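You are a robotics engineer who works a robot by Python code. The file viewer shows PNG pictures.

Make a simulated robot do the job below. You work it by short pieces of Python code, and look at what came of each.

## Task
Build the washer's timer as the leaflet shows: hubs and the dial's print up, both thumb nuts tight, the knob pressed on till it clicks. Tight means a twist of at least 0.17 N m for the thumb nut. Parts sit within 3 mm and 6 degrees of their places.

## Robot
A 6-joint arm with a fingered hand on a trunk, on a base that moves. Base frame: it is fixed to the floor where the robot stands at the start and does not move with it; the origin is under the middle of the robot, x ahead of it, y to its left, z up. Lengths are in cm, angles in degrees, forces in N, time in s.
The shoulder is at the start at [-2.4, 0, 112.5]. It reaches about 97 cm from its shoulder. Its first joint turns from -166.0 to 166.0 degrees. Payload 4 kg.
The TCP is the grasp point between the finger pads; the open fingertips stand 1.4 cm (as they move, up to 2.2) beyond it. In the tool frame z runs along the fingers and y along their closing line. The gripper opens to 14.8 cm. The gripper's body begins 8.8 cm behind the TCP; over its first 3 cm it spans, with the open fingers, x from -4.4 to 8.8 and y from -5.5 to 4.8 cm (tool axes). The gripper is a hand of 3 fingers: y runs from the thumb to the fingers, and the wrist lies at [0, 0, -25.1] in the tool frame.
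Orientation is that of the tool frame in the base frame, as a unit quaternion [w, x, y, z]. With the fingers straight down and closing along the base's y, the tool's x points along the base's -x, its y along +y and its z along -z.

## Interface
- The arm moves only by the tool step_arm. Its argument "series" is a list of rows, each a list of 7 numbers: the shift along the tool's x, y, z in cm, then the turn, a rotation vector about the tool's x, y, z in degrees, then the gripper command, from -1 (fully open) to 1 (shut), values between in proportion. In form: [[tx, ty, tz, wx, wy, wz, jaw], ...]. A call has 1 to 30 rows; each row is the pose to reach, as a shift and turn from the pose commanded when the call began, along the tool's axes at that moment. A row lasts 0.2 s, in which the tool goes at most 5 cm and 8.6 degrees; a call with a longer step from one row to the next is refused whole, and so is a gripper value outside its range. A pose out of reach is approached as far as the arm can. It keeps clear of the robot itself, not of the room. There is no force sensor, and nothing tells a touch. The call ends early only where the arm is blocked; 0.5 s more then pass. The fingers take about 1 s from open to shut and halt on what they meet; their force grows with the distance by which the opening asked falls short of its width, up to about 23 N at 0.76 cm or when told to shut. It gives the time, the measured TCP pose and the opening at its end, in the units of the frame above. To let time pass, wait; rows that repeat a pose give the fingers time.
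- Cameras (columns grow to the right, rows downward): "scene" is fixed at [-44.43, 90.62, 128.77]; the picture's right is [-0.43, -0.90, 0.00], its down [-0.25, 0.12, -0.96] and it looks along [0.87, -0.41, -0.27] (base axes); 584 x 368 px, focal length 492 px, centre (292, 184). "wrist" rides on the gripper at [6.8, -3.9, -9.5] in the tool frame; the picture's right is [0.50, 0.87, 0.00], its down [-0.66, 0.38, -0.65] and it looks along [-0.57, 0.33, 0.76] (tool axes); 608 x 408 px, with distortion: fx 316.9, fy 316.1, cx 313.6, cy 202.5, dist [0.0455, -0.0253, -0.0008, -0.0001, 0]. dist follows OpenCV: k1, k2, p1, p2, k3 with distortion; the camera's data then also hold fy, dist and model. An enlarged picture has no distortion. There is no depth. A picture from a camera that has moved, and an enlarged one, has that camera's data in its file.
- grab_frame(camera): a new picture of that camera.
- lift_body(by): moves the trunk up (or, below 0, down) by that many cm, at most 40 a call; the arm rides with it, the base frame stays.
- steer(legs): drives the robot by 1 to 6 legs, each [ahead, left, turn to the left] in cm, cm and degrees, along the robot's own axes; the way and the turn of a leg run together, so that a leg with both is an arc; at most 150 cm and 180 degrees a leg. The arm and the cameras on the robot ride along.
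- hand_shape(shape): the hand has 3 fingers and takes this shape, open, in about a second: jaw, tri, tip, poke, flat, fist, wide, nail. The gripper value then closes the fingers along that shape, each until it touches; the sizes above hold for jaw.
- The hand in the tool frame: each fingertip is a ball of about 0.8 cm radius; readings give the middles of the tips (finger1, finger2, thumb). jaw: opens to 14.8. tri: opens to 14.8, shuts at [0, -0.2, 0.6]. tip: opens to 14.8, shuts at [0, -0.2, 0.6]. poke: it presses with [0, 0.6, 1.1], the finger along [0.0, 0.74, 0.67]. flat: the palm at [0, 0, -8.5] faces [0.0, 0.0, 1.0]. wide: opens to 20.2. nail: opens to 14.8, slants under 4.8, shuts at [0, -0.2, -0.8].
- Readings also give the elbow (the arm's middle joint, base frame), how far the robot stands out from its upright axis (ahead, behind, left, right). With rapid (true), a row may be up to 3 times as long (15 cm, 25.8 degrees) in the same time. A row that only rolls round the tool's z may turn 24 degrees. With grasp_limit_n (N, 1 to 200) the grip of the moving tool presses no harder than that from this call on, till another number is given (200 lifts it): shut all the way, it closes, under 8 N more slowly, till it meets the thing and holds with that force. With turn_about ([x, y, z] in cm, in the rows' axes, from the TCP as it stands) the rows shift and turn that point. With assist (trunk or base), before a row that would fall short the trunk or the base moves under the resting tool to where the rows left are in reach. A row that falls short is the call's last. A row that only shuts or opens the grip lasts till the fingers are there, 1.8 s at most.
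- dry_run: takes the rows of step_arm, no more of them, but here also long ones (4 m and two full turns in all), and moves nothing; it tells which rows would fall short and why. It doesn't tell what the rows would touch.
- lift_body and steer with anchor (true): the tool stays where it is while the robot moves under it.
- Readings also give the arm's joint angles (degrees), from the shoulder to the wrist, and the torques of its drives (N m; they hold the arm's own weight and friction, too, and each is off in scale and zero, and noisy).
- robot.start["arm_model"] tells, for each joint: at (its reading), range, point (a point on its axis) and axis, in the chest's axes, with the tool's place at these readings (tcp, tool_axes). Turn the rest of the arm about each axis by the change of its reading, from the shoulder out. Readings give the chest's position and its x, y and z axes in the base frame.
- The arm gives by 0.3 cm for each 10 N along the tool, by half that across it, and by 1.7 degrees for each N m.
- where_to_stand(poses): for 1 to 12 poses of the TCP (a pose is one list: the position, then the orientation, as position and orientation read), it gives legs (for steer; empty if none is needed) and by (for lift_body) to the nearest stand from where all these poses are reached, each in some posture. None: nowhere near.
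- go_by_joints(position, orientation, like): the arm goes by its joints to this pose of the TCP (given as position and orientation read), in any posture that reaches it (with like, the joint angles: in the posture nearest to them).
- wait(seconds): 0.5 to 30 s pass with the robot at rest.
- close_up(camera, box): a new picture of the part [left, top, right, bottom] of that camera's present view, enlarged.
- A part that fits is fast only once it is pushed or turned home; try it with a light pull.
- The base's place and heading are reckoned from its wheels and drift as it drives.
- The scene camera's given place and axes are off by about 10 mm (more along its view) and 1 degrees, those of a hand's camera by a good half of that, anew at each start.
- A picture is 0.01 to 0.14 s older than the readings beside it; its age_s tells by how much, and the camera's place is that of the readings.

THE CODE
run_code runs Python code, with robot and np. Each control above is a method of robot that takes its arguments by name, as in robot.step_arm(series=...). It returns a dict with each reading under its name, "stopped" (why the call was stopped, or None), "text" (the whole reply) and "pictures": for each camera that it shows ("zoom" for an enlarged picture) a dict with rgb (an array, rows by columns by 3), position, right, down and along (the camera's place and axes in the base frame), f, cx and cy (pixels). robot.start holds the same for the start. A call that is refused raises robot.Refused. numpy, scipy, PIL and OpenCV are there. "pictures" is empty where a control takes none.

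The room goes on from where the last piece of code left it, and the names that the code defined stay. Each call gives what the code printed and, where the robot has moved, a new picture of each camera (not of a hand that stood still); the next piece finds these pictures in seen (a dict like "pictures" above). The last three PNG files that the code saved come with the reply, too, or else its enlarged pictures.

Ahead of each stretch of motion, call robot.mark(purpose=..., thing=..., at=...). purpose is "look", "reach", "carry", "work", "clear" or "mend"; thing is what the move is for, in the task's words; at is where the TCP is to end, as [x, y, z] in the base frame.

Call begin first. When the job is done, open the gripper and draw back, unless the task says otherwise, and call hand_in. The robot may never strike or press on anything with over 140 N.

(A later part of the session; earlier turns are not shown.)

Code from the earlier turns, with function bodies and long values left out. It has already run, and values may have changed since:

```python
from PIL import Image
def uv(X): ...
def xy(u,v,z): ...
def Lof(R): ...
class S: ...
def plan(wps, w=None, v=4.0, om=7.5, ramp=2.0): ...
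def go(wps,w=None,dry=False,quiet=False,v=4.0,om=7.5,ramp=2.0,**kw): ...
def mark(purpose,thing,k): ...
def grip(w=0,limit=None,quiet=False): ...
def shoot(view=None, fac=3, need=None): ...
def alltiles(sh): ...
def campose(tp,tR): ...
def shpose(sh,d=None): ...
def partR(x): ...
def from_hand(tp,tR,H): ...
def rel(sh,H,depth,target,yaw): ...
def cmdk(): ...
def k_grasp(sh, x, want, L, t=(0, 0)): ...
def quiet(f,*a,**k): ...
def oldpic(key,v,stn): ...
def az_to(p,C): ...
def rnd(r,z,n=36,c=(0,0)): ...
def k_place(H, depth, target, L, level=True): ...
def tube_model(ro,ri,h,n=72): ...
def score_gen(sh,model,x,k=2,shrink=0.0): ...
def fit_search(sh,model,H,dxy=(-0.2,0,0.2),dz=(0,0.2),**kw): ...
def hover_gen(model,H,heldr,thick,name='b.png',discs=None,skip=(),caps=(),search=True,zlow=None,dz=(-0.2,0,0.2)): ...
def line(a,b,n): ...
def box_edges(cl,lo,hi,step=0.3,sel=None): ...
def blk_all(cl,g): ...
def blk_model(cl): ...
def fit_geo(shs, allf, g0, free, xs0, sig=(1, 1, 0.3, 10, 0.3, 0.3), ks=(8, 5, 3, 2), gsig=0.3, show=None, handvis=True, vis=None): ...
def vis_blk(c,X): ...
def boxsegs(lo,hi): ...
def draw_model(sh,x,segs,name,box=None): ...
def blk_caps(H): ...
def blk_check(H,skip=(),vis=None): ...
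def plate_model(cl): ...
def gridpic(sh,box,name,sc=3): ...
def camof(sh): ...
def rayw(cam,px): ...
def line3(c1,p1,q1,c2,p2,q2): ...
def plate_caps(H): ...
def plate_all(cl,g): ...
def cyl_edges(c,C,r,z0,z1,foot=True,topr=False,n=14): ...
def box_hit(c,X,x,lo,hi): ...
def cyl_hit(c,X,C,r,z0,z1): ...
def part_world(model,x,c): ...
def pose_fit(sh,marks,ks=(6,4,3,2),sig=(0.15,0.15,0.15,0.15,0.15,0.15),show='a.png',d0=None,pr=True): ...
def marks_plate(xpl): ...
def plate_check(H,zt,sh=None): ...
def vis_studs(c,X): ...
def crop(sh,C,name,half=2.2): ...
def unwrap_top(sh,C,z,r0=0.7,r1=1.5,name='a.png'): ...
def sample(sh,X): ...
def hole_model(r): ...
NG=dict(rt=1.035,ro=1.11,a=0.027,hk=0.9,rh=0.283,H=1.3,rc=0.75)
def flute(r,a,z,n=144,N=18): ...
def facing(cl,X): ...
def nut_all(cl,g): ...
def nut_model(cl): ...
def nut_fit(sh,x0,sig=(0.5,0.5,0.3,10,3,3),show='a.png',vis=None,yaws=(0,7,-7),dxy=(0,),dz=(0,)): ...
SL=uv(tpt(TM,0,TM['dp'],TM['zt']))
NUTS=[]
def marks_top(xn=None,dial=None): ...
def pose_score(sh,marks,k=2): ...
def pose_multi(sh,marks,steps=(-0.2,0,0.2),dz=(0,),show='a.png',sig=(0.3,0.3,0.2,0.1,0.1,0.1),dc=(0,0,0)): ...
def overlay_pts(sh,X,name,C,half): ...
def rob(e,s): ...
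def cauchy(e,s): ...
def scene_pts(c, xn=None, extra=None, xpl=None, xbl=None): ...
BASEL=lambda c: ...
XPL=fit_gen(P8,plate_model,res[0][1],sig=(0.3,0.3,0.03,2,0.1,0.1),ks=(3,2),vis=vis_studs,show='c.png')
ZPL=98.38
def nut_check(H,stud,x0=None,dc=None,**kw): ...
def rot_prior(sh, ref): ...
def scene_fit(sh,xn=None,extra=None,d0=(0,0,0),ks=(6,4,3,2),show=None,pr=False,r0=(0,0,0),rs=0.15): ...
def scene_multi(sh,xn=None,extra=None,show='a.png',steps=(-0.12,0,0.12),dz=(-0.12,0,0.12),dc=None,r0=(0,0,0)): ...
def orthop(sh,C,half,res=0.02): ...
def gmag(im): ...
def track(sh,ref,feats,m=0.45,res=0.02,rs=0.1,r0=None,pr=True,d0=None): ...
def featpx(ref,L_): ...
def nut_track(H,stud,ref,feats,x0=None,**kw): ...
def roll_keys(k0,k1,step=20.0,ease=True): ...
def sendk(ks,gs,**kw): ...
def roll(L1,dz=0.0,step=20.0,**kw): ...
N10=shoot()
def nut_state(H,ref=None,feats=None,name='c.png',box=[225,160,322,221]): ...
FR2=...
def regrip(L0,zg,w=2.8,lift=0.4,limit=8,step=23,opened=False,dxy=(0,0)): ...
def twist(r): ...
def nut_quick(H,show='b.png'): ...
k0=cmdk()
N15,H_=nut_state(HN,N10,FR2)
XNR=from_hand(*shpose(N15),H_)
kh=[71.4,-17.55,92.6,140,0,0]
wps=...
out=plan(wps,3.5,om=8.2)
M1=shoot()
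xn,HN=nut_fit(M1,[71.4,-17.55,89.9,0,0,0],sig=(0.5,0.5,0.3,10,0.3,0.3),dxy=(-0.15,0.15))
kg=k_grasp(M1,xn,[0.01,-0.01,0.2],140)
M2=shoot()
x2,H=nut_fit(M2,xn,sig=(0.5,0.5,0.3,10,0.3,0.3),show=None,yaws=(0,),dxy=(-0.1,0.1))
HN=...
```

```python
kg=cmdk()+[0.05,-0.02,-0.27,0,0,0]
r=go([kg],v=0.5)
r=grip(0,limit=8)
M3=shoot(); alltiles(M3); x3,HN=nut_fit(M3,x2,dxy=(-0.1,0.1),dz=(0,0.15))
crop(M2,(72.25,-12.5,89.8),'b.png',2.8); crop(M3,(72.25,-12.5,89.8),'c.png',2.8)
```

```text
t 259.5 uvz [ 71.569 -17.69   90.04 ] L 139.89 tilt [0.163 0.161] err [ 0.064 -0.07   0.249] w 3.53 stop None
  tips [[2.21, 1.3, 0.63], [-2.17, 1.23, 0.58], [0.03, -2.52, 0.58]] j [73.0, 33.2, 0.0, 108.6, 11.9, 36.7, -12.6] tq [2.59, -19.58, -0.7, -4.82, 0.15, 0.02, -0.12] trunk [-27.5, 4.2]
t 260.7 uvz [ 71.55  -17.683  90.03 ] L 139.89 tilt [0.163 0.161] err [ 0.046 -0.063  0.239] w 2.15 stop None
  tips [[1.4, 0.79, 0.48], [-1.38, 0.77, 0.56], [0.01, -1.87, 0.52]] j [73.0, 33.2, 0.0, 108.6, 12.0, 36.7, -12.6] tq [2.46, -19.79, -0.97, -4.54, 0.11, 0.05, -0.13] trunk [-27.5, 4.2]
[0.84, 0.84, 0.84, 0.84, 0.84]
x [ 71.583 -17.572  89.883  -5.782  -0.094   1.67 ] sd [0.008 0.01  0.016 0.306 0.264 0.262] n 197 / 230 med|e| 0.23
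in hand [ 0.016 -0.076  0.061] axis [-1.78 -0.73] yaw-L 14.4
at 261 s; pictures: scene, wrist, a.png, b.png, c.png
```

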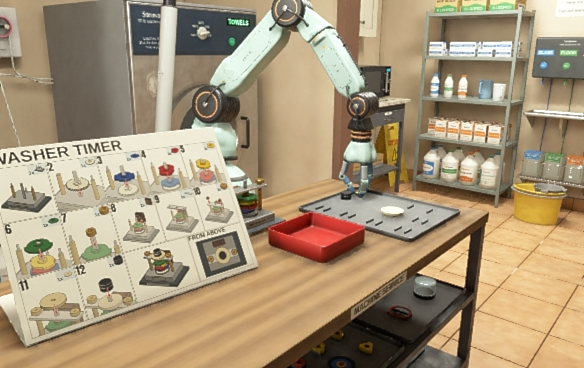

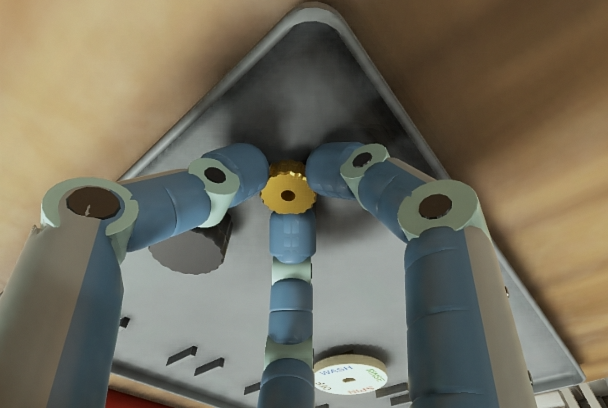

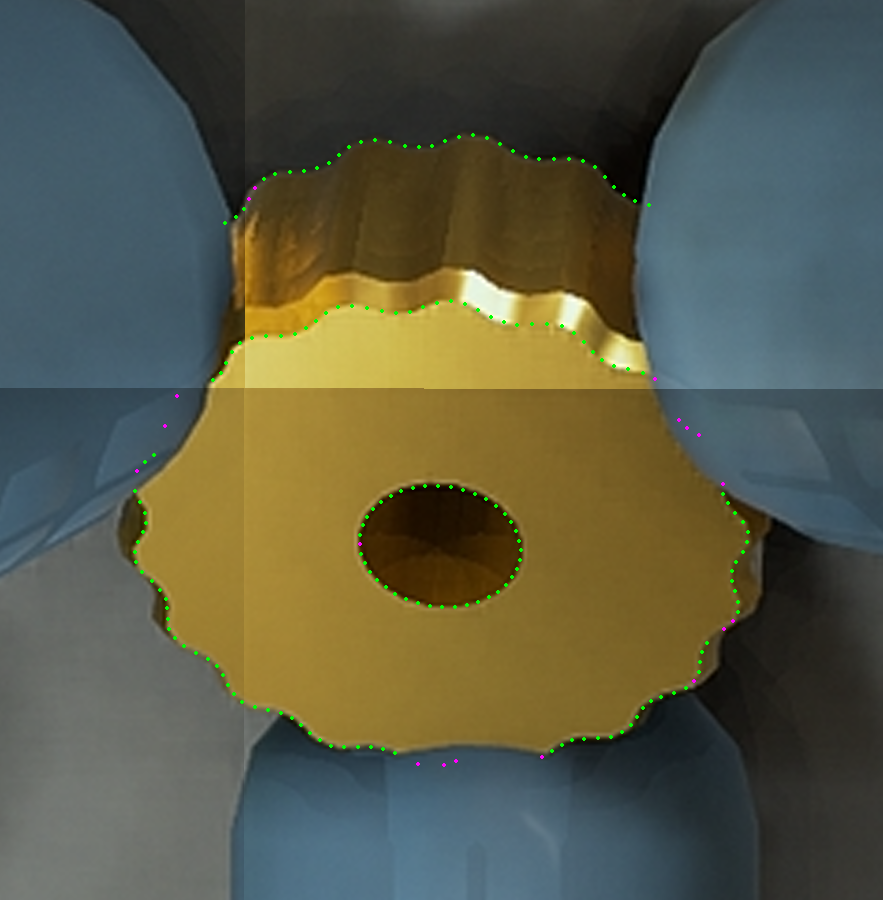

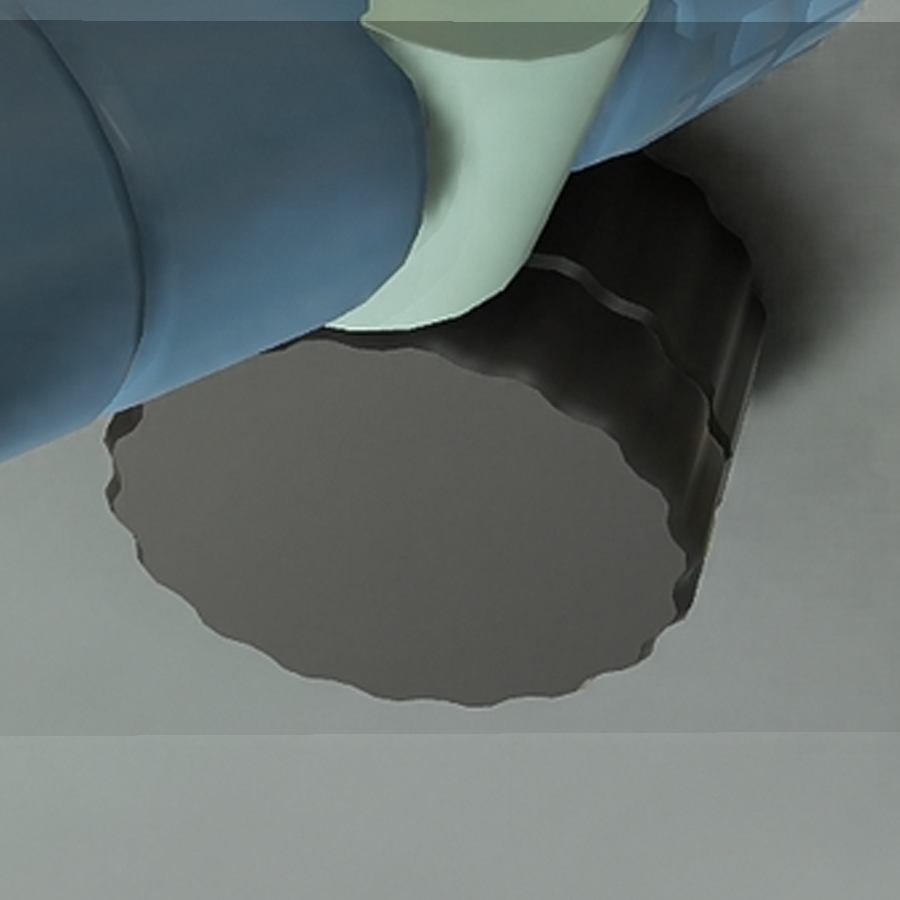

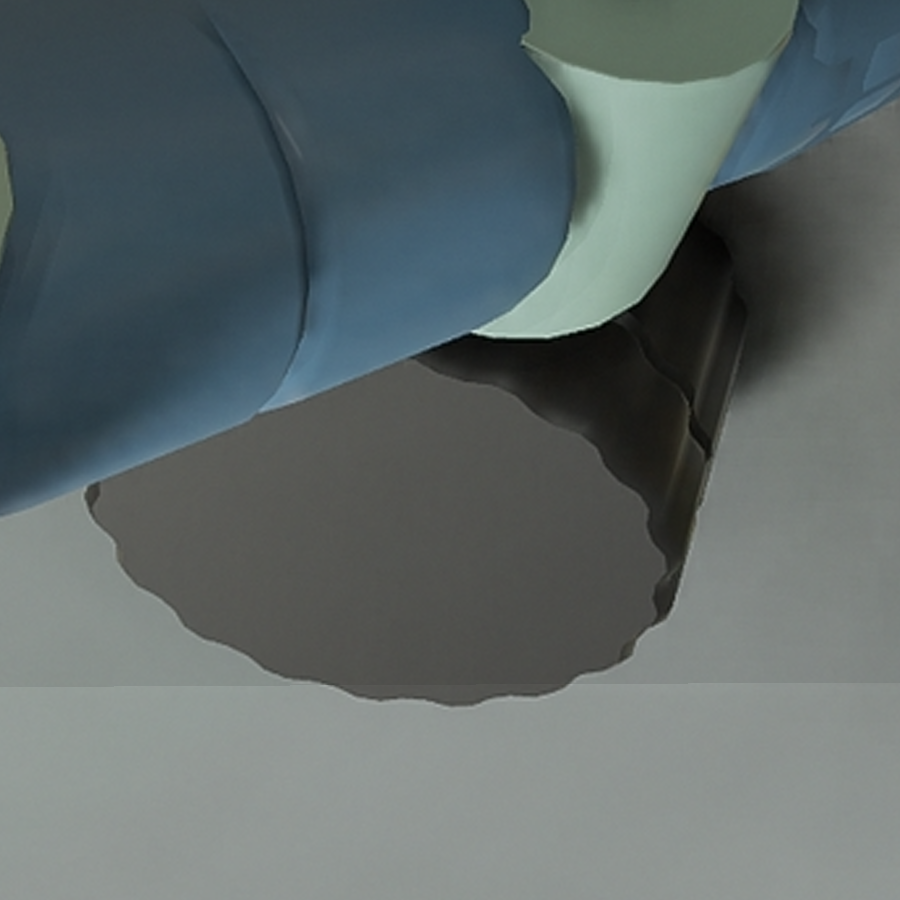

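```python
kN=k_place(HN,NG['H'],SL+[0,0,0.4],242,level=False); print(kN)
k0=cmdk()
wps=[[k0[0],k0[1],k0[2]+2.5,143,0,0],[72.5,-12,98,163,0,0],[75,6,103,203,0,0],[77,24,103.6,237,0,0],[kN[0],kN[1]-0.3,102.4,241.5,0,0],kN]
out=plan(wps); print(np.round(np.array(out[0])[-6:],1))
mark('carry','thumb nut',kN)
r=go(wps)
M4=shoot(); alltiles(M4); M4['d']=np.r_[(S.p-shpose(M4,np.zeros(6))[0])*0.5,0,0,0]
x4,HN=nut_fit(M4,from_hand(*shpose(M4),HN),show='b.png',dxy=(-0.1,0.1))
y=scene_multi(M4,x4,r0=(0,0.15,0.1)); x4=from_hand(*shpose(M4),HN); rel(M4,HN,NG['H'],SL,x4[3])
c,A=campose(*shpose(M4)); X=np.vstack([cyl_edges(c,xy(*SL),0.24,97.89,99.3,n=14)[0],rnd(0.35,ZPL,24,(xy(*XPL[:3])+partR(XPL).apply([-4.76,0,0]))[:2])[0]]); overlay_pts(M4,X,'c.png',[SL[0],SL[1],98.5],1.0)
```

```text
[ 77.111  28.06  101.119 242.      0.      0.   ]
[[ 76.   13.8 103.4 219.1   0.    0. ]
 [ 76.5  17.6 103.5 226.5   0.    0. ]
 [ 76.9  21.5 103.6 233.3   0.    0. ]
 [ 77.1  25.4 103.4 238.8   0.    0. ]
 [ 77.1  27.9 102.1 241.7   0.    0. ]
 [ 77.1  28.1 101.1 242.    0.    0. ]]
t 264.6 uvz [ 77.147  27.916 101.19 ] L 242.15 tilt [ 0.011 -0.114] err [ 0.036 -0.143  0.071] w 2.02 stop None
  tips [[1.4, 0.79, 0.48], [-1.38, 0.77, 0.56], [0.02, -1.74, 0.53]] j [128.9, 33.0, 0.0, 98.1, 7.3, 54.0, -165.9] tq [2.01, -19.58, -0.86, -5.83, 0.18, 0.01, -0.11] trunk [-27.5, 4.2]
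[0.78, 0.77, 0.76, 0.74, 0.72]
x [ 77.151  28.002 101.084  97.131  -0.953   0.072] sd [0.008 0.012 0.018 0.372 0.331 0.304] n 193 / 229 med|e| 0.30
in hand [ 0.013 -0.05   0.083] axis [-0.66 -0.57] yaw-L 14.9
[204, 201, 199, 198, 127, 120, 114, 114, 112, 110, 106, 99]
d [-0.19  -0.033 -0.034 -0.207 -0.11  -0.12 ] plate [-0.001  0.004  0.102] block [ 0.007 -0.024  0.035] inl 189 / 230 fixed 81 / 93
foot-target [-0.088 -0.216  0.441] yaw err 0.00 lean [-0.982  0.306] | tcp-cmd [-0.078 -0.178  0.065] L-cmd 0.15 tool tilt [ 0.119 -0.171]
at 265 s; pictures: scene, wrist, b.png, a.png, c.png
```

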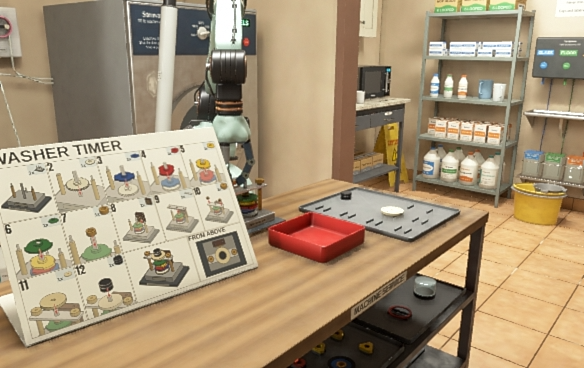

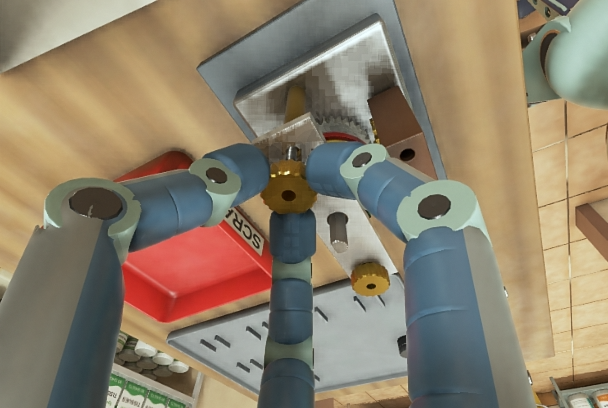

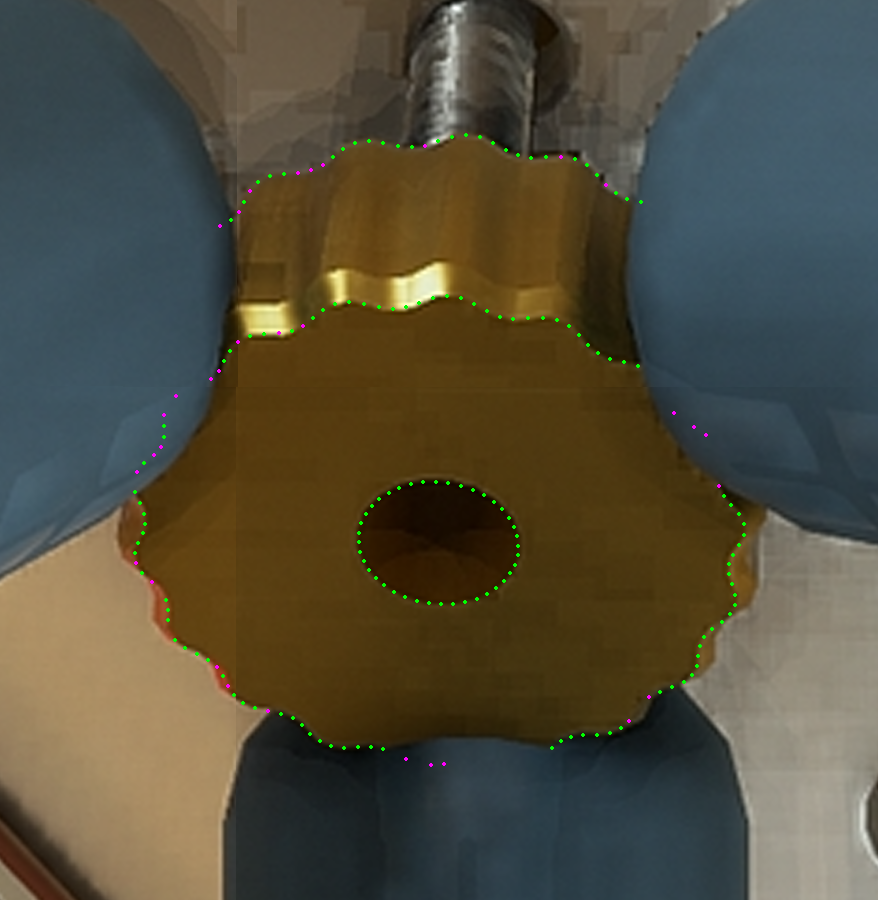

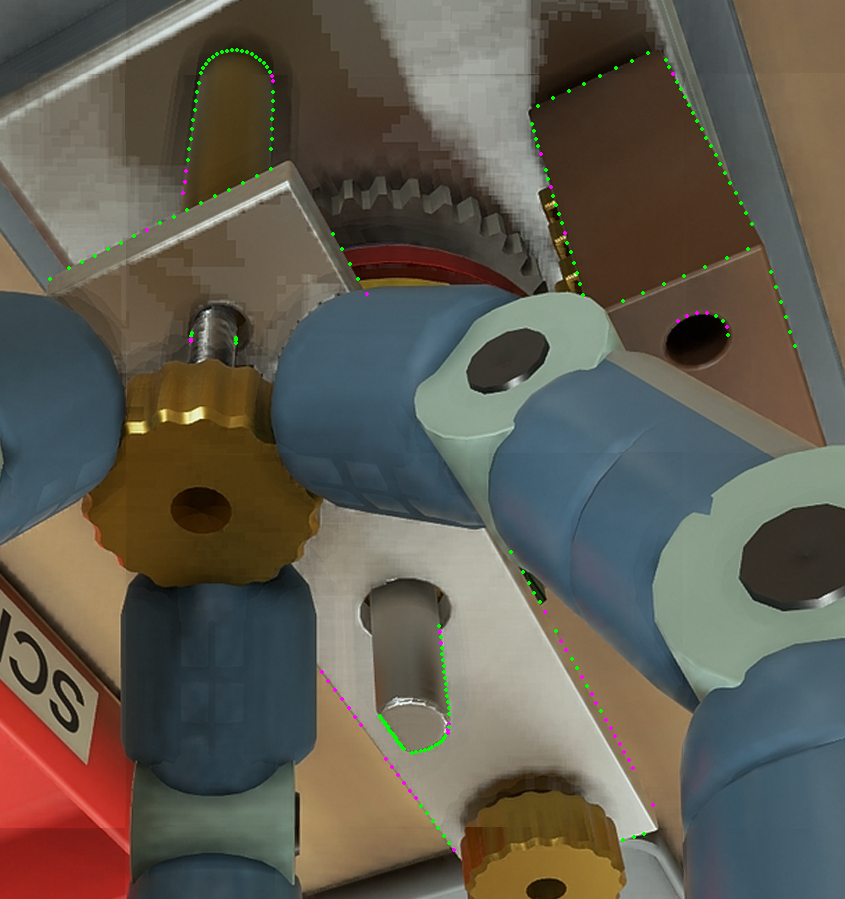

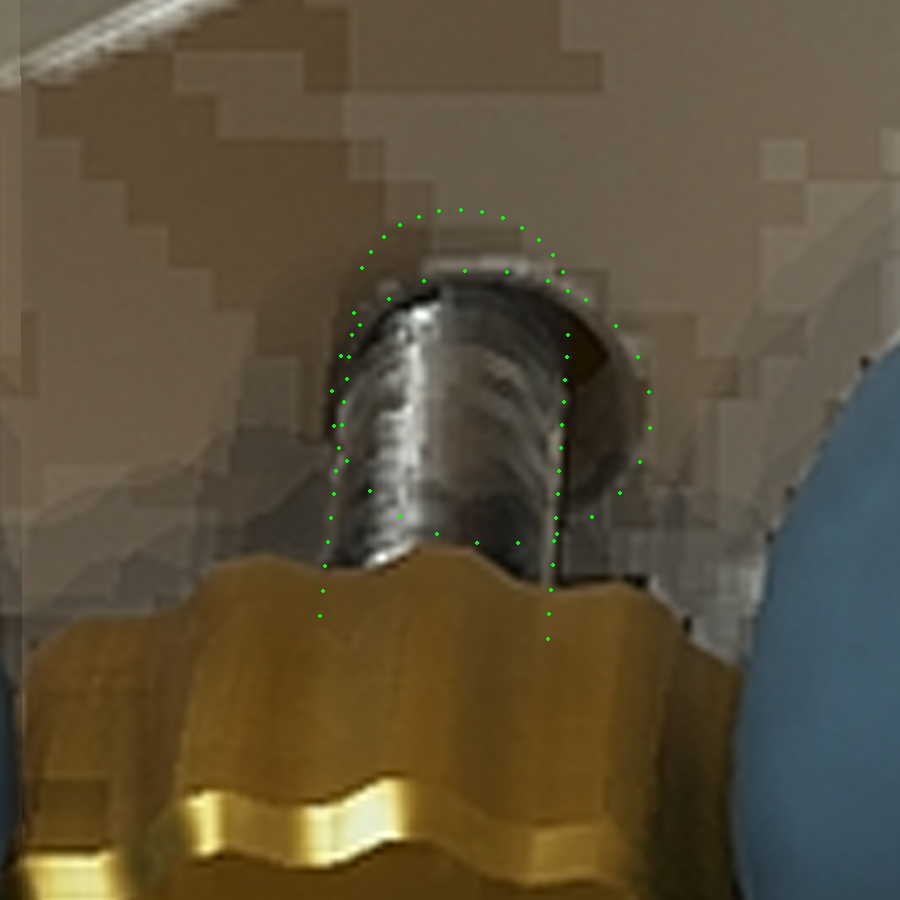

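```python
FL=featpx(M4,[(339,246,100.3,0.5),(370,279,99.6,0.9),(408,155,97.49,0.5),(314,113,98.38,0.4),(294,88,91.78,0.6),(198,66,89.0,0.7),(377,15,91.76,0.7),(237,96,91.76,0.6),(336,212,98.38,0.35)])
k=cmdk()+[0.02,0.11,-0.33,0,0,0]
r=go([k],v=0.2,om=2.0)
M5,HN=nut_track(HN,SL,M4,FL)
```

```text
t 266.0 uvz [ 77.145  28.024 100.83 ] L 242.15 tilt [ 0.011 -0.114] err [ 0.014 -0.146  0.041] w 2.02 stop None
  tips [[1.4, 0.79, 0.48], [-1.45, 0.8, 0.55], [0.02, -1.74, 0.53]] j [129.0, 33.5, 0.0, 98.1, 7.3, 53.5, -166.0] tq [1.69, -19.11, -0.77, -5.66, 0.14, -0.03, -0.14] trunk [-27.5, 4.2]
d [-0.051 -0.001 -0.03  -0.069  0.042 -0.086] sd [0.006 0.011 0.01 ] res [0.04 0.06 0.24 0.27 0.08 0.06 0.03 0.17] ncc [0.91 0.94 0.68 0.94 0.97 0.54 0.89 0.93]
[0.8, 0.79, 0.78]
x [ 77.001  28.181 100.722  96.08   -0.951   0.772] sd [0.008 0.011 0.017 0.341 0.308 0.283] n 192 / 229 med|e| 0.28
in hand [ 0.025 -0.082  0.066] axis [-0.4  -1.04] yaw-L 14.0
foot-target [-0.105  0.023  0.064] yaw err -0.01 lean [-0.951  0.772] | tcp-cmd [-0.108 -0.071  0.   ] L-cmd 0.04 tool tilt [ 0.066 -0.104]
nut top z 100.722  above plate 1.042  yaw 16.1
at 266 s; pictures: scene, wrist, b.png
```

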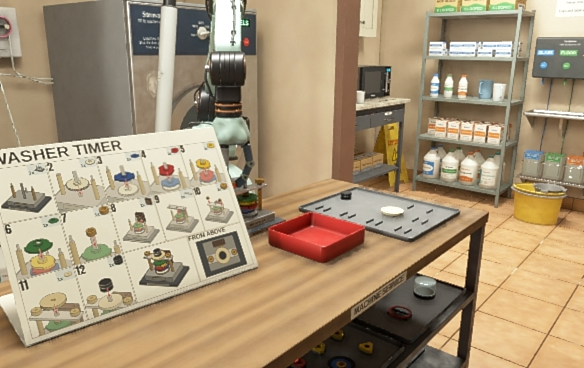

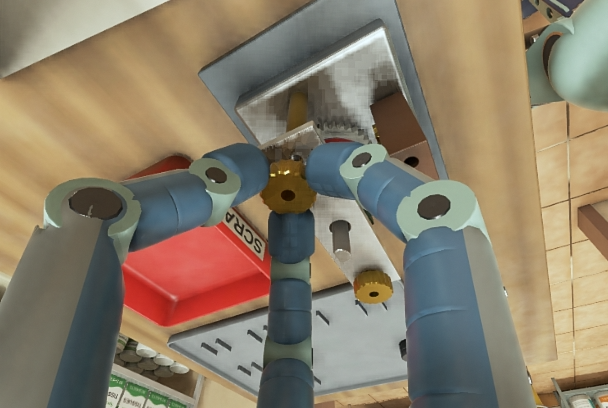

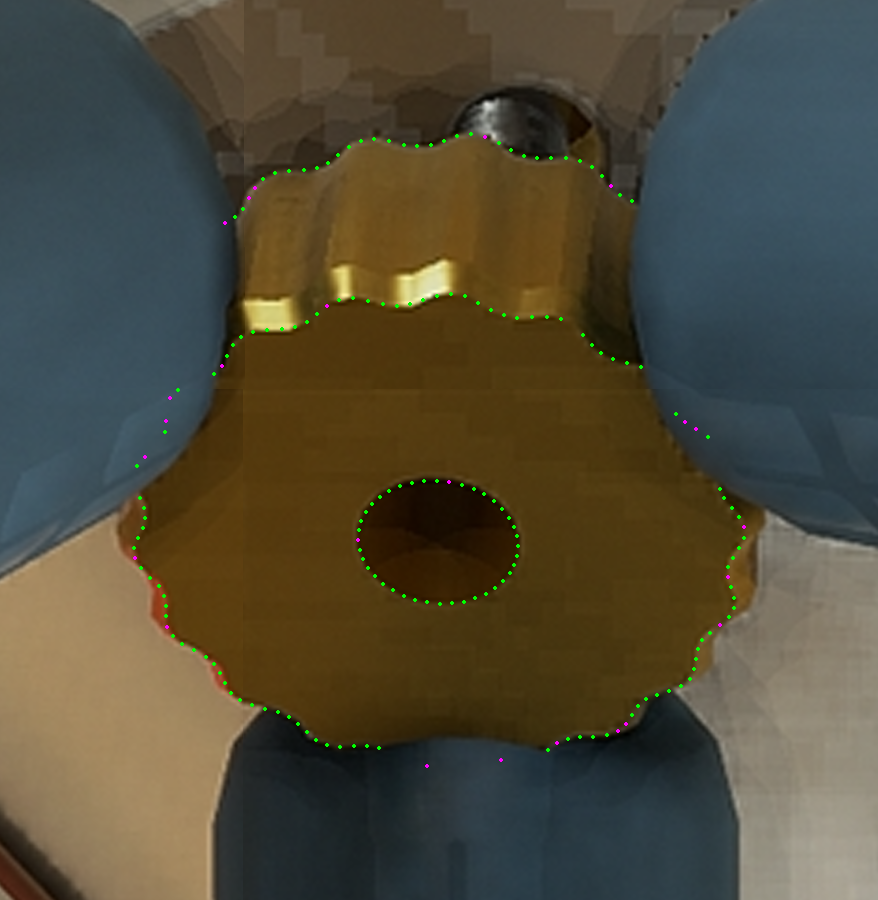

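```python
k0=cmdk(); km=k0+[0.08,-0.035,-0.02,0,0,0]; k=km+[0,0,-0.38,0,0,0]
r=go([km,k],v=0.15,om=2.0)
M6,HN=nut_track(HN,SL,M4,FL)
```

```text
t 267.3 uvz [ 77.319  28.086 100.52 ] L 242.15 tilt [ 0.011 -0.114] err [ 0.108 -0.048  0.131] w 2.08 stop None
  tips [[1.4, 0.79, 0.48], [-1.45, 0.8, 0.55], [0.02, -1.74, 0.53]] j [129.1, 33.6, 0.0, 98.5, 7.4, 53.0, -166.1] tq [1.79, -20.12, -0.5, -5.97, 0.04, 0.02, -0.12] trunk [-27.5, 4.2]
d [-0.028 -0.001  0.101 -0.106 -0.011 -0.004] sd [0.006 0.01  0.01 ] res [0.04 0.1  0.19 0.25 0.06 0.1  0.14 0.24] ncc [0.87 0.94 0.58 0.93 0.91 0.58 0.91 0.92]
[0.8, 0.79, 0.79]
x [ 77.155  28.139 100.421  96.555  -0.233  -0.164] sd [0.008 0.011 0.017 0.352 0.32  0.279] n 195 / 229 med|e| 0.29
in hand [ 0.031 -0.057  0.055] axis [-0.3   0.13] yaw-L 14.5
foot-target [ 0.033  0.003 -0.238] yaw err 0.00 lean [-0.233 -0.164] | tcp-cmd [-0.052 -0.06   0.088] L-cmd 0.02 tool tilt [ 0.048 -0.108]
nut top z 100.421  above plate 0.741  yaw 16.6
at 267 s; pictures: scene, wrist, b.png
```

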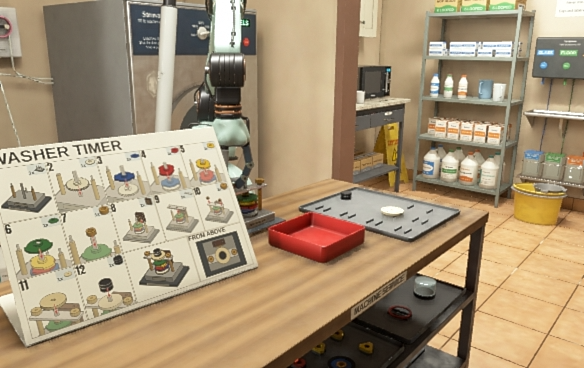

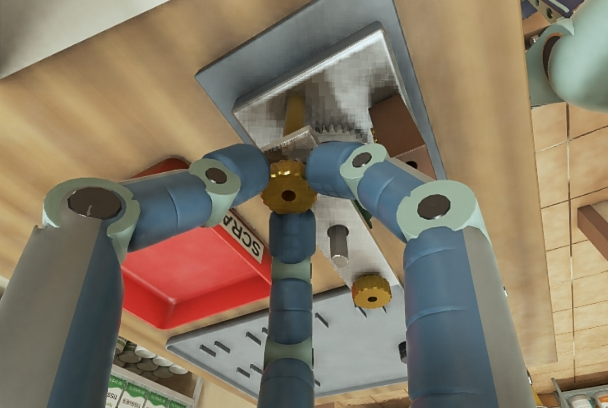

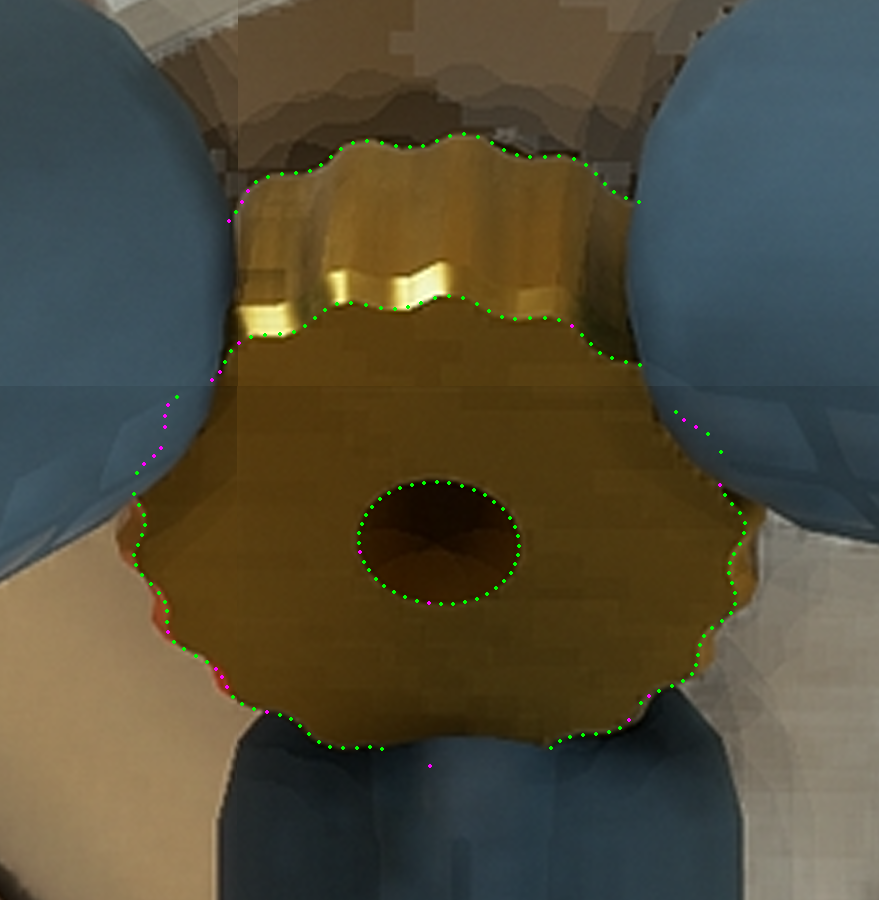

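```python
k=cmdk()+[-0.03,0.03,-0.56,0,0,0]
r=go([k],v=0.17,om=2.0)
M7,HN=nut_track(HN,SL,M4,FL,dz=(0,-0.15))
```

```text
t 268.6 uvz [77.317 28.055 99.99 ] L 242.15 tilt [0. 0.] err [ 0.136 -0.11   0.161] w 2.08 stop None
  tips [[1.4, 0.79, 0.48], [-1.45, 0.8, 0.55], [0.02, -1.74, 0.53]] j [129.0, 34.0, 0.0, 98.7, 7.5, 52.4, -166.2] tq [1.78, -19.08, -0.83, -4.83, 0.07, 0.1, -0.12] trunk [-27.5, 4.2]
d [-0.063 -0.021  0.048 -0.125 -0.014 -0.037] sd [0.006 0.01  0.01 ] res [0.05 0.17 0.16 0.31 0.12 0.2  0.09 0.02] ncc [0.84 0.93 0.48 0.93 0.95 0.57 0.87 0.93]
[0.79, 0.78, 0.78, 0.43, 0.35]
x [ 77.132  28.15  100.001  96.546  -0.006  -0.184] sd [0.008 0.011 0.018 0.359 0.319 0.285] n 197 / 229 med|e| 0.30
in hand [ 0.033 -0.058  0.017] axis [-0.05  0.19] yaw-L 14.5
foot-target [ 0.004  0.015 -0.658] yaw err 0.00 lean [-0.006 -0.184] | tcp-cmd [-0.046 -0.08   0.189] L-cmd 0.01 tool tilt [ 0.061 -0.   ]
nut top z 100.001  above plate 0.321  yaw 16.5
at 269 s; pictures: scene, wrist, b.png
```

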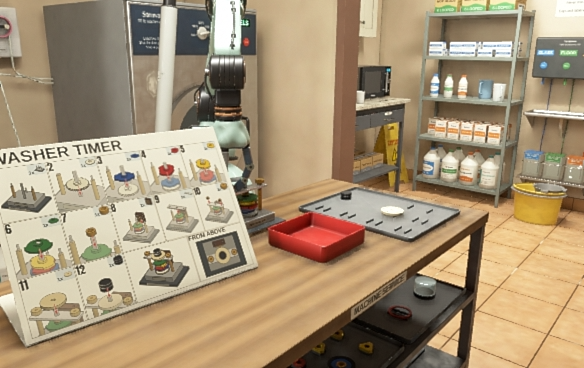

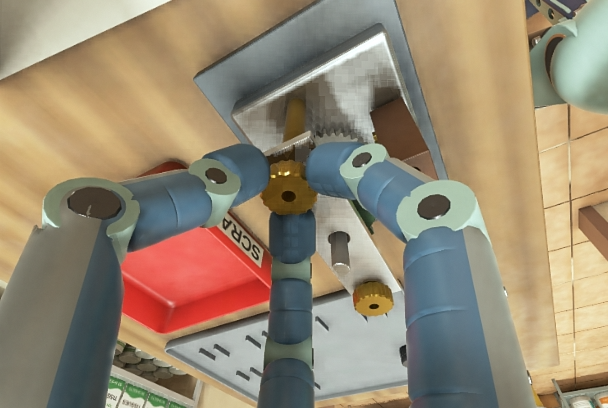

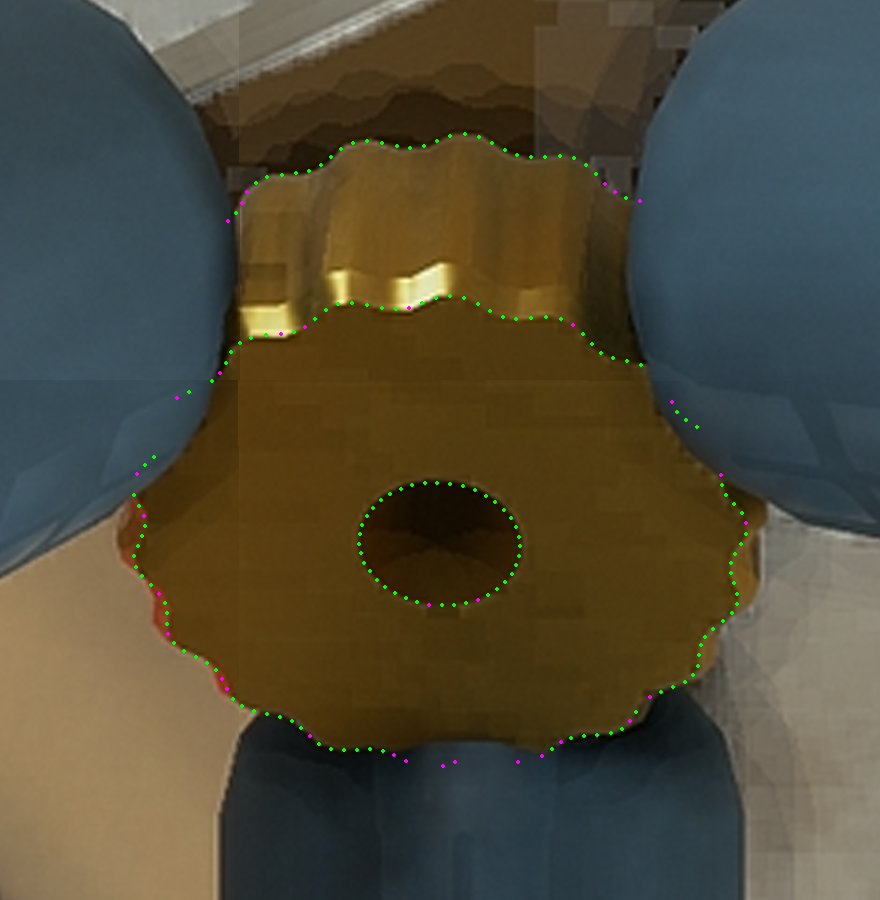

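```python
mark('work','thumb nut',cmdk())
r=roll(-15,dz=-0.07,step=18); twist(r)
M8=shoot(); alltiles(M8); M8['d']=np.r_[(S.p-shpose(M8,np.zeros(6))[0])*0.5,0,0,0]
x8_,HN=nut_fit(M8,from_hand(*shpose(M8),HN),show='b.png',dz=(-0.1,0.1))
y=scene_multi(M8,x8_); x8_=from_hand(*shpose(M8),HN); rel(M8,HN,NG['H'],SL,x8_[3]); print('top z',x8_[2])
z=robot.close_up(camera='scene',box=[160,95,305,187])['pictures']['zoom']; Image.fromarray(z['rgb']).resize((1168,736),Image.BICUBIC).save('c.png')
```

```text
t 272.2 uvz [77.207 28.129 99.85 ] L 344.58 tilt [ 0.288 -0.188] err [ 0.025 -0.036  0.091] w 2.09 stop None
  tips [[1.53, 0.66, 0.67], [-1.45, 0.8, 0.55], [0.02, -1.74, 0.53]] j [129.1, 34.2, 0.0, 98.6, 7.4, 52.6, 91.3] tq [1.42, -18.19, -0.94, -3.51, 0.16, 0.59, -0.12] trunk [-27.5, 4.2]
   j7 91.3 tq7 -0.12 tangential [-0.19  0.03  0.02] mean -0.047 L lag -0.42
[0.79, 0.79, 0.79, 0.79, 0.37]
x [  77.186   28.223   99.813 -157.601    0.31     0.043] sd [0.012 0.005 0.017 0.323 0.242 0.312] n 203 / 229 med|e| 0.30
in hand [ 0.093 -0.048 -0.031] axis [-0.42  0.24] yaw-L 17.8
[137, 136, 130, 128, 115, 113, 110, 105, 103, 97, 93, 87]
d [-0.16  -0.164  0.105 -0.003 -0.229  0.32 ] plate [-0.035  0.006  0.038] block [ 0.014 -0.023 -0.152] inl 139 / 171 fixed 46 / 57
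foot-target [-0.047  0.009 -0.716] yaw err 0.00 lean [0.097 0.128] | tcp-cmd [ 0.001 -0.045  0.154] L-cmd -0.06 tool tilt [ 0.373 -0.259]
top z 99.94198360501646
at 272 s; pictures: scene, wrist, b.png, a.png, c.png
```

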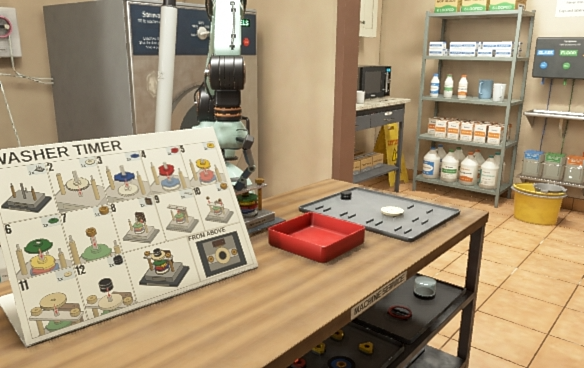

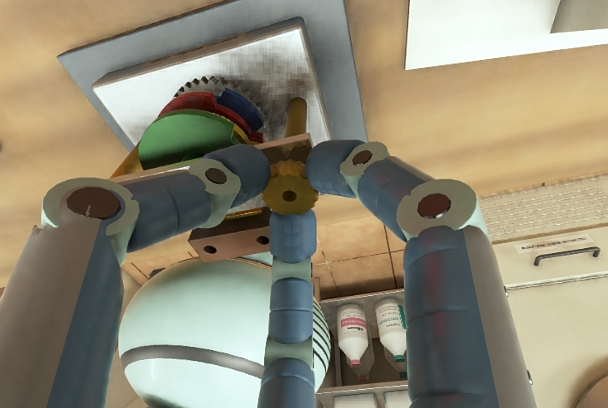

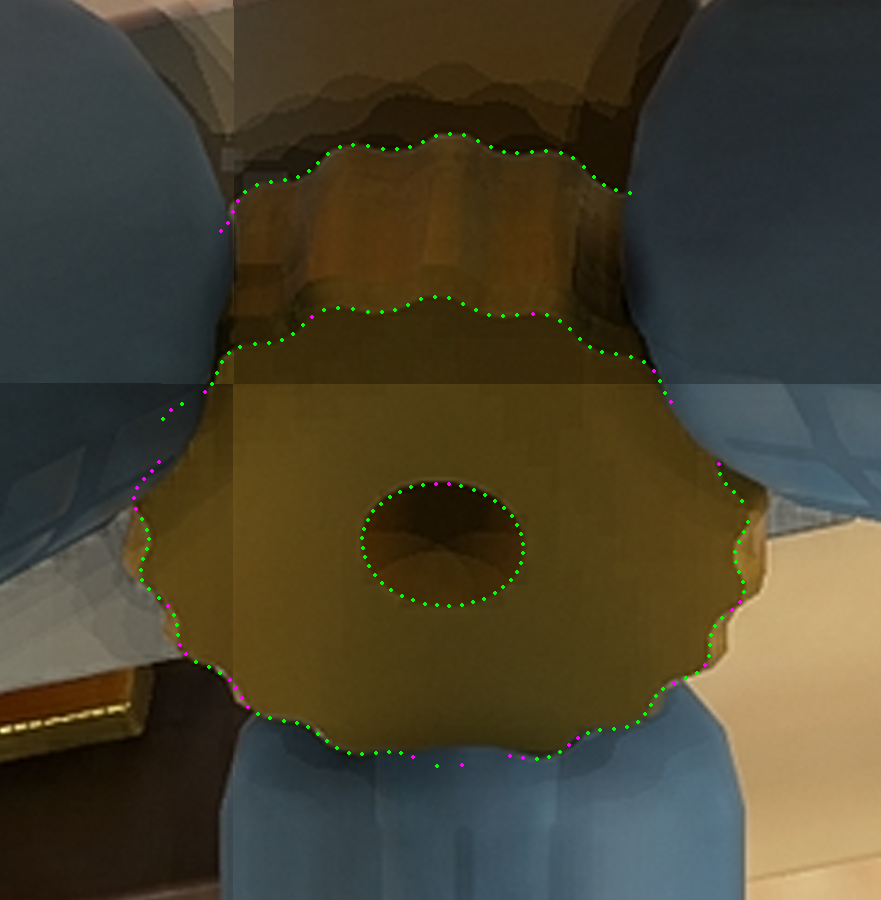

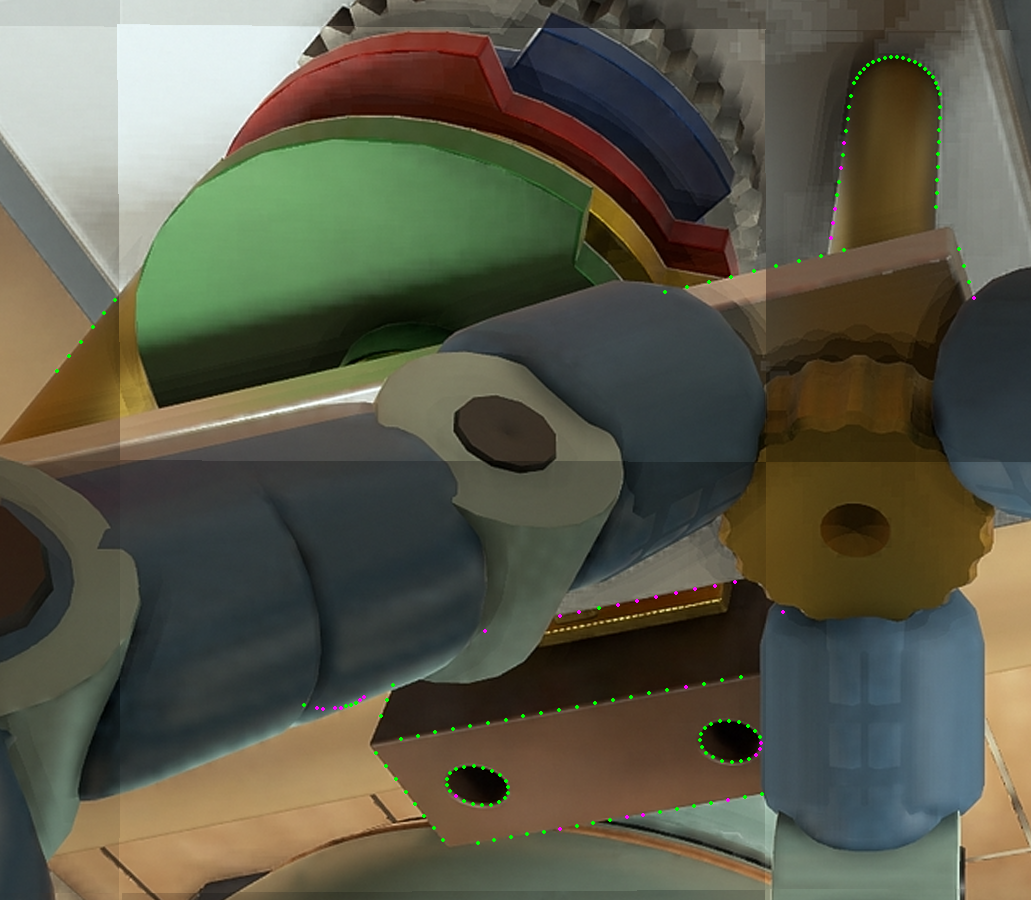

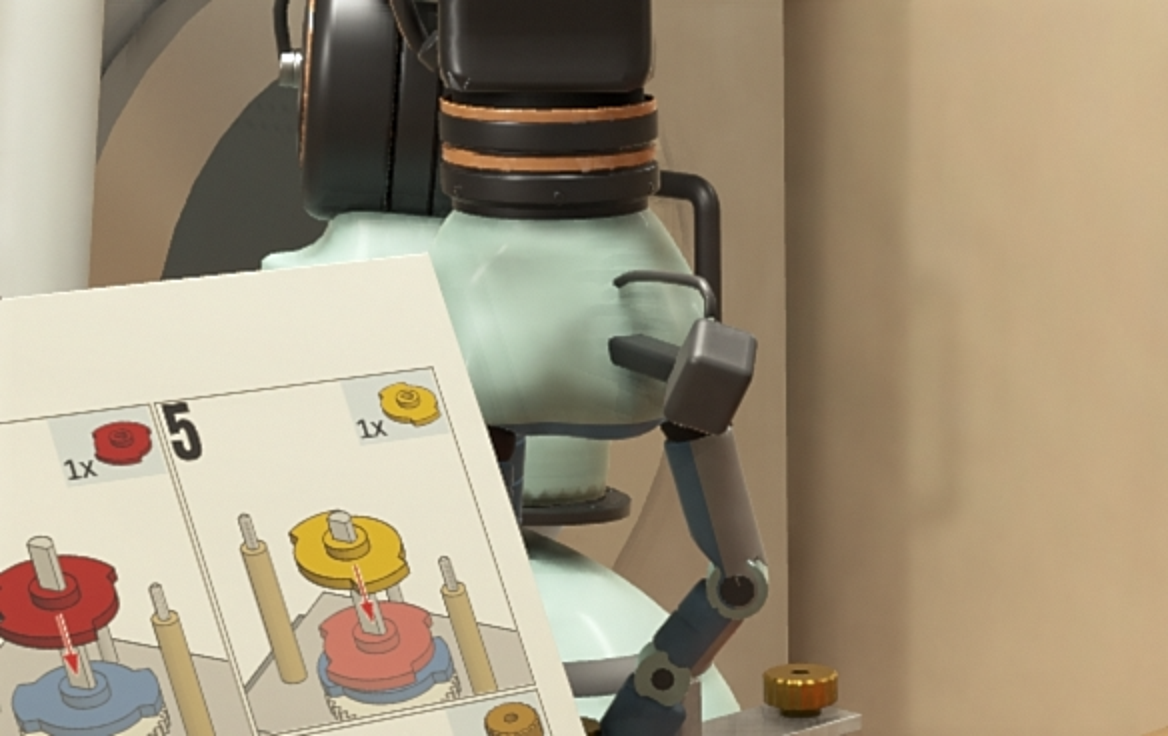

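```python
def left_stroke(ztop,limit=8,L1=-15,dxy=(0,0)):
    global HN
    r=quiet(regrip,242,ztop+0.14,limit=limit,dxy=dxy)
    sh=shoot(); quiet(track,sh,M4,FL,d0=np.r_[(S.p-shpose(sh,np.zeros(6))[0])*0.7,M4['d'][3:]])
    x,HN=quiet(nut_fit,sh,np.r_[SL[:2],ztop,x4[3],0,0],show='b.png',dz=(-0.06,0.06)); lag0=(x[3]-Lof(shpose(sh)[1]))%20
    print('start: nut',np.round(x[:3],3),'in hand',np.round(HN[0],3),'yaw-L %.1f'%lag0,'tcp-cmd',np.round(uv(shpose(sh)[0])-cmdk()[:3],2))
    if L1 is None: return x[2],lag0
    r=roll(L1,dz=-0.08*(242-L1)/360,step=20,quiet=True); twist(r); _,HN,lag=nut_quick(HN)
    return x[2]-0.08*(242-L1)/360,(lag-lag0+10)%20-10
zt=99.92
for i in range(3):
    zt,dl=left_stroke(zt,dxy=(-0.02,0.02) if i==0 else (0,0)); print('-> top about %.3f, lag %.1f, t %.1f'%(zt,dl,S.r['time_s']))
    if abs(dl)>6 or S.r['stopped']: break
```

```text
Traceback (most recent call last):
  File "code153", line 23, in track
    s=least_squares(lambda y:np.r_[cauchy(f(y).ravel(),0.4 if it else 1.0)/0.2,y[:3]/0.3,(y[3:]-r0)/rs],sh['d']); sh['d']=s.x; m=0.15
  File "code153", line 23, in <lambda>
    s=least_squares(lambda y:np.r_[cauchy(f(y).ravel(),0.4 if it else 1.0)/0.2,y[:3]/0.3,(y[3:]-r0)/rs],sh['d']); sh['d']=s.x; m=0.15
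                                          ~^^^
  File "code153", line 22, in <lambda>
    f=lambda y:(proj(withcam(sh['view'],*campose(*shpose(sh,y))),X)-Q)
                ~~~~^^^^^^^^^^^^^^^^^^^^^^^^^^^^^^^^^^^^^^^^^^^^^^^
  File "code5", line 27, in proj
    X=np.atleast_2d(X)-p['position']
      ~~~~~~~~~~~~~~~~^~~~~~~~~~~~~~
ValueError: operands could not be broadcast together with shapes (1,0) (3,)
at 277 s; pictures: scene, wrist
```

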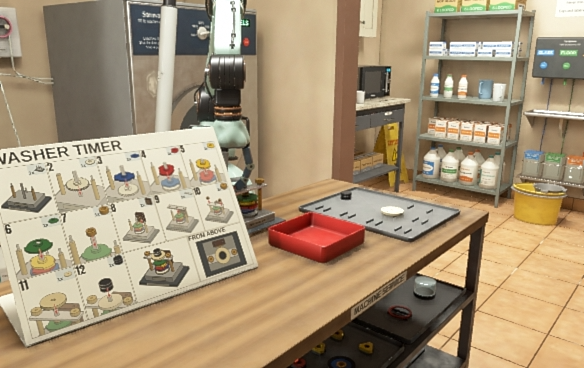

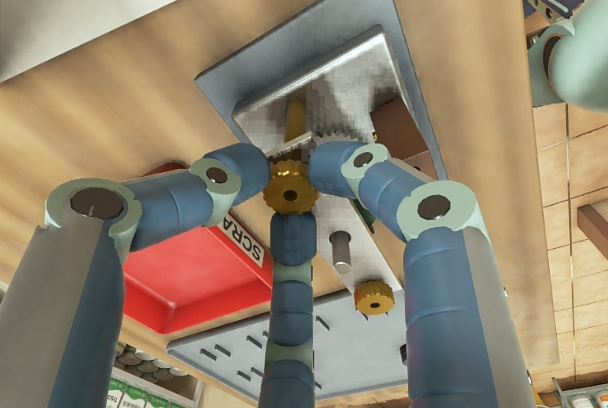

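```python
def left_stroke(ztop,limit=8,L1=-15,dxy=(0,0),gripped=False):
    global HN
    if not gripped: r=quiet(regrip,242,ztop+0.14,limit=limit,dxy=dxy)
    sh=shoot(); alltiles(sh); quiet(track,sh,M4,FL,d0=np.r_[(S.p-shpose(sh,np.zeros(6))[0])*0.7,M4['d'][3:]])
    x,HN=quiet(nut_fit,sh,np.r_[SL[:2],ztop,x4[3],0,0],show='b.png',dz=(-0.06,0.06)); lag0=(x[3]-Lof(shpose(sh)[1]))%20
    print('start: nut',np.round(x[:3],3),'in hand',np.round(HN[0],3),'yaw-L %.1f'%lag0,'tcp-cmd',np.round(uv(shpose(sh)[0])-cmdk()[:3],2))
    if L1 is None: return x[2],lag0
    r=roll(L1,dz=-0.08*(242-L1)/360,step=20,quiet=True); twist(r); _,HN,lag=nut_quick(HN)
    return x[2]-0.08*(242-L1)/360,(lag-lag0+10)%20-10
zt=99.92
for i in range(3):
    zt,dl=left_stroke(zt,gripped=(i==0)); print('-> top about %.3f, lag %.1f, t %.1f'%(zt,dl,S.r['time_s']))
    if abs(dl)>6 or S.r['stopped']: break
```

```text
start: nut [77.14  28.173 99.946] in hand [-0.007  0.036  0.165] yaw-L 0.9 tcp-cmd [-0.03  0.02  0.05]
   j7 91.5 tq7 -0.03 tangential [ 0.07 -0.06 -0.01] mean 0.001 L lag -0.17
   in hand [0.059 0.027 0.126] yaw-L 9.9 world yaw 14.6 score 0.83
-> top about 99.889, lag 9.0, t 280.5
at 281 s; pictures: scene, wrist, b.png
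```

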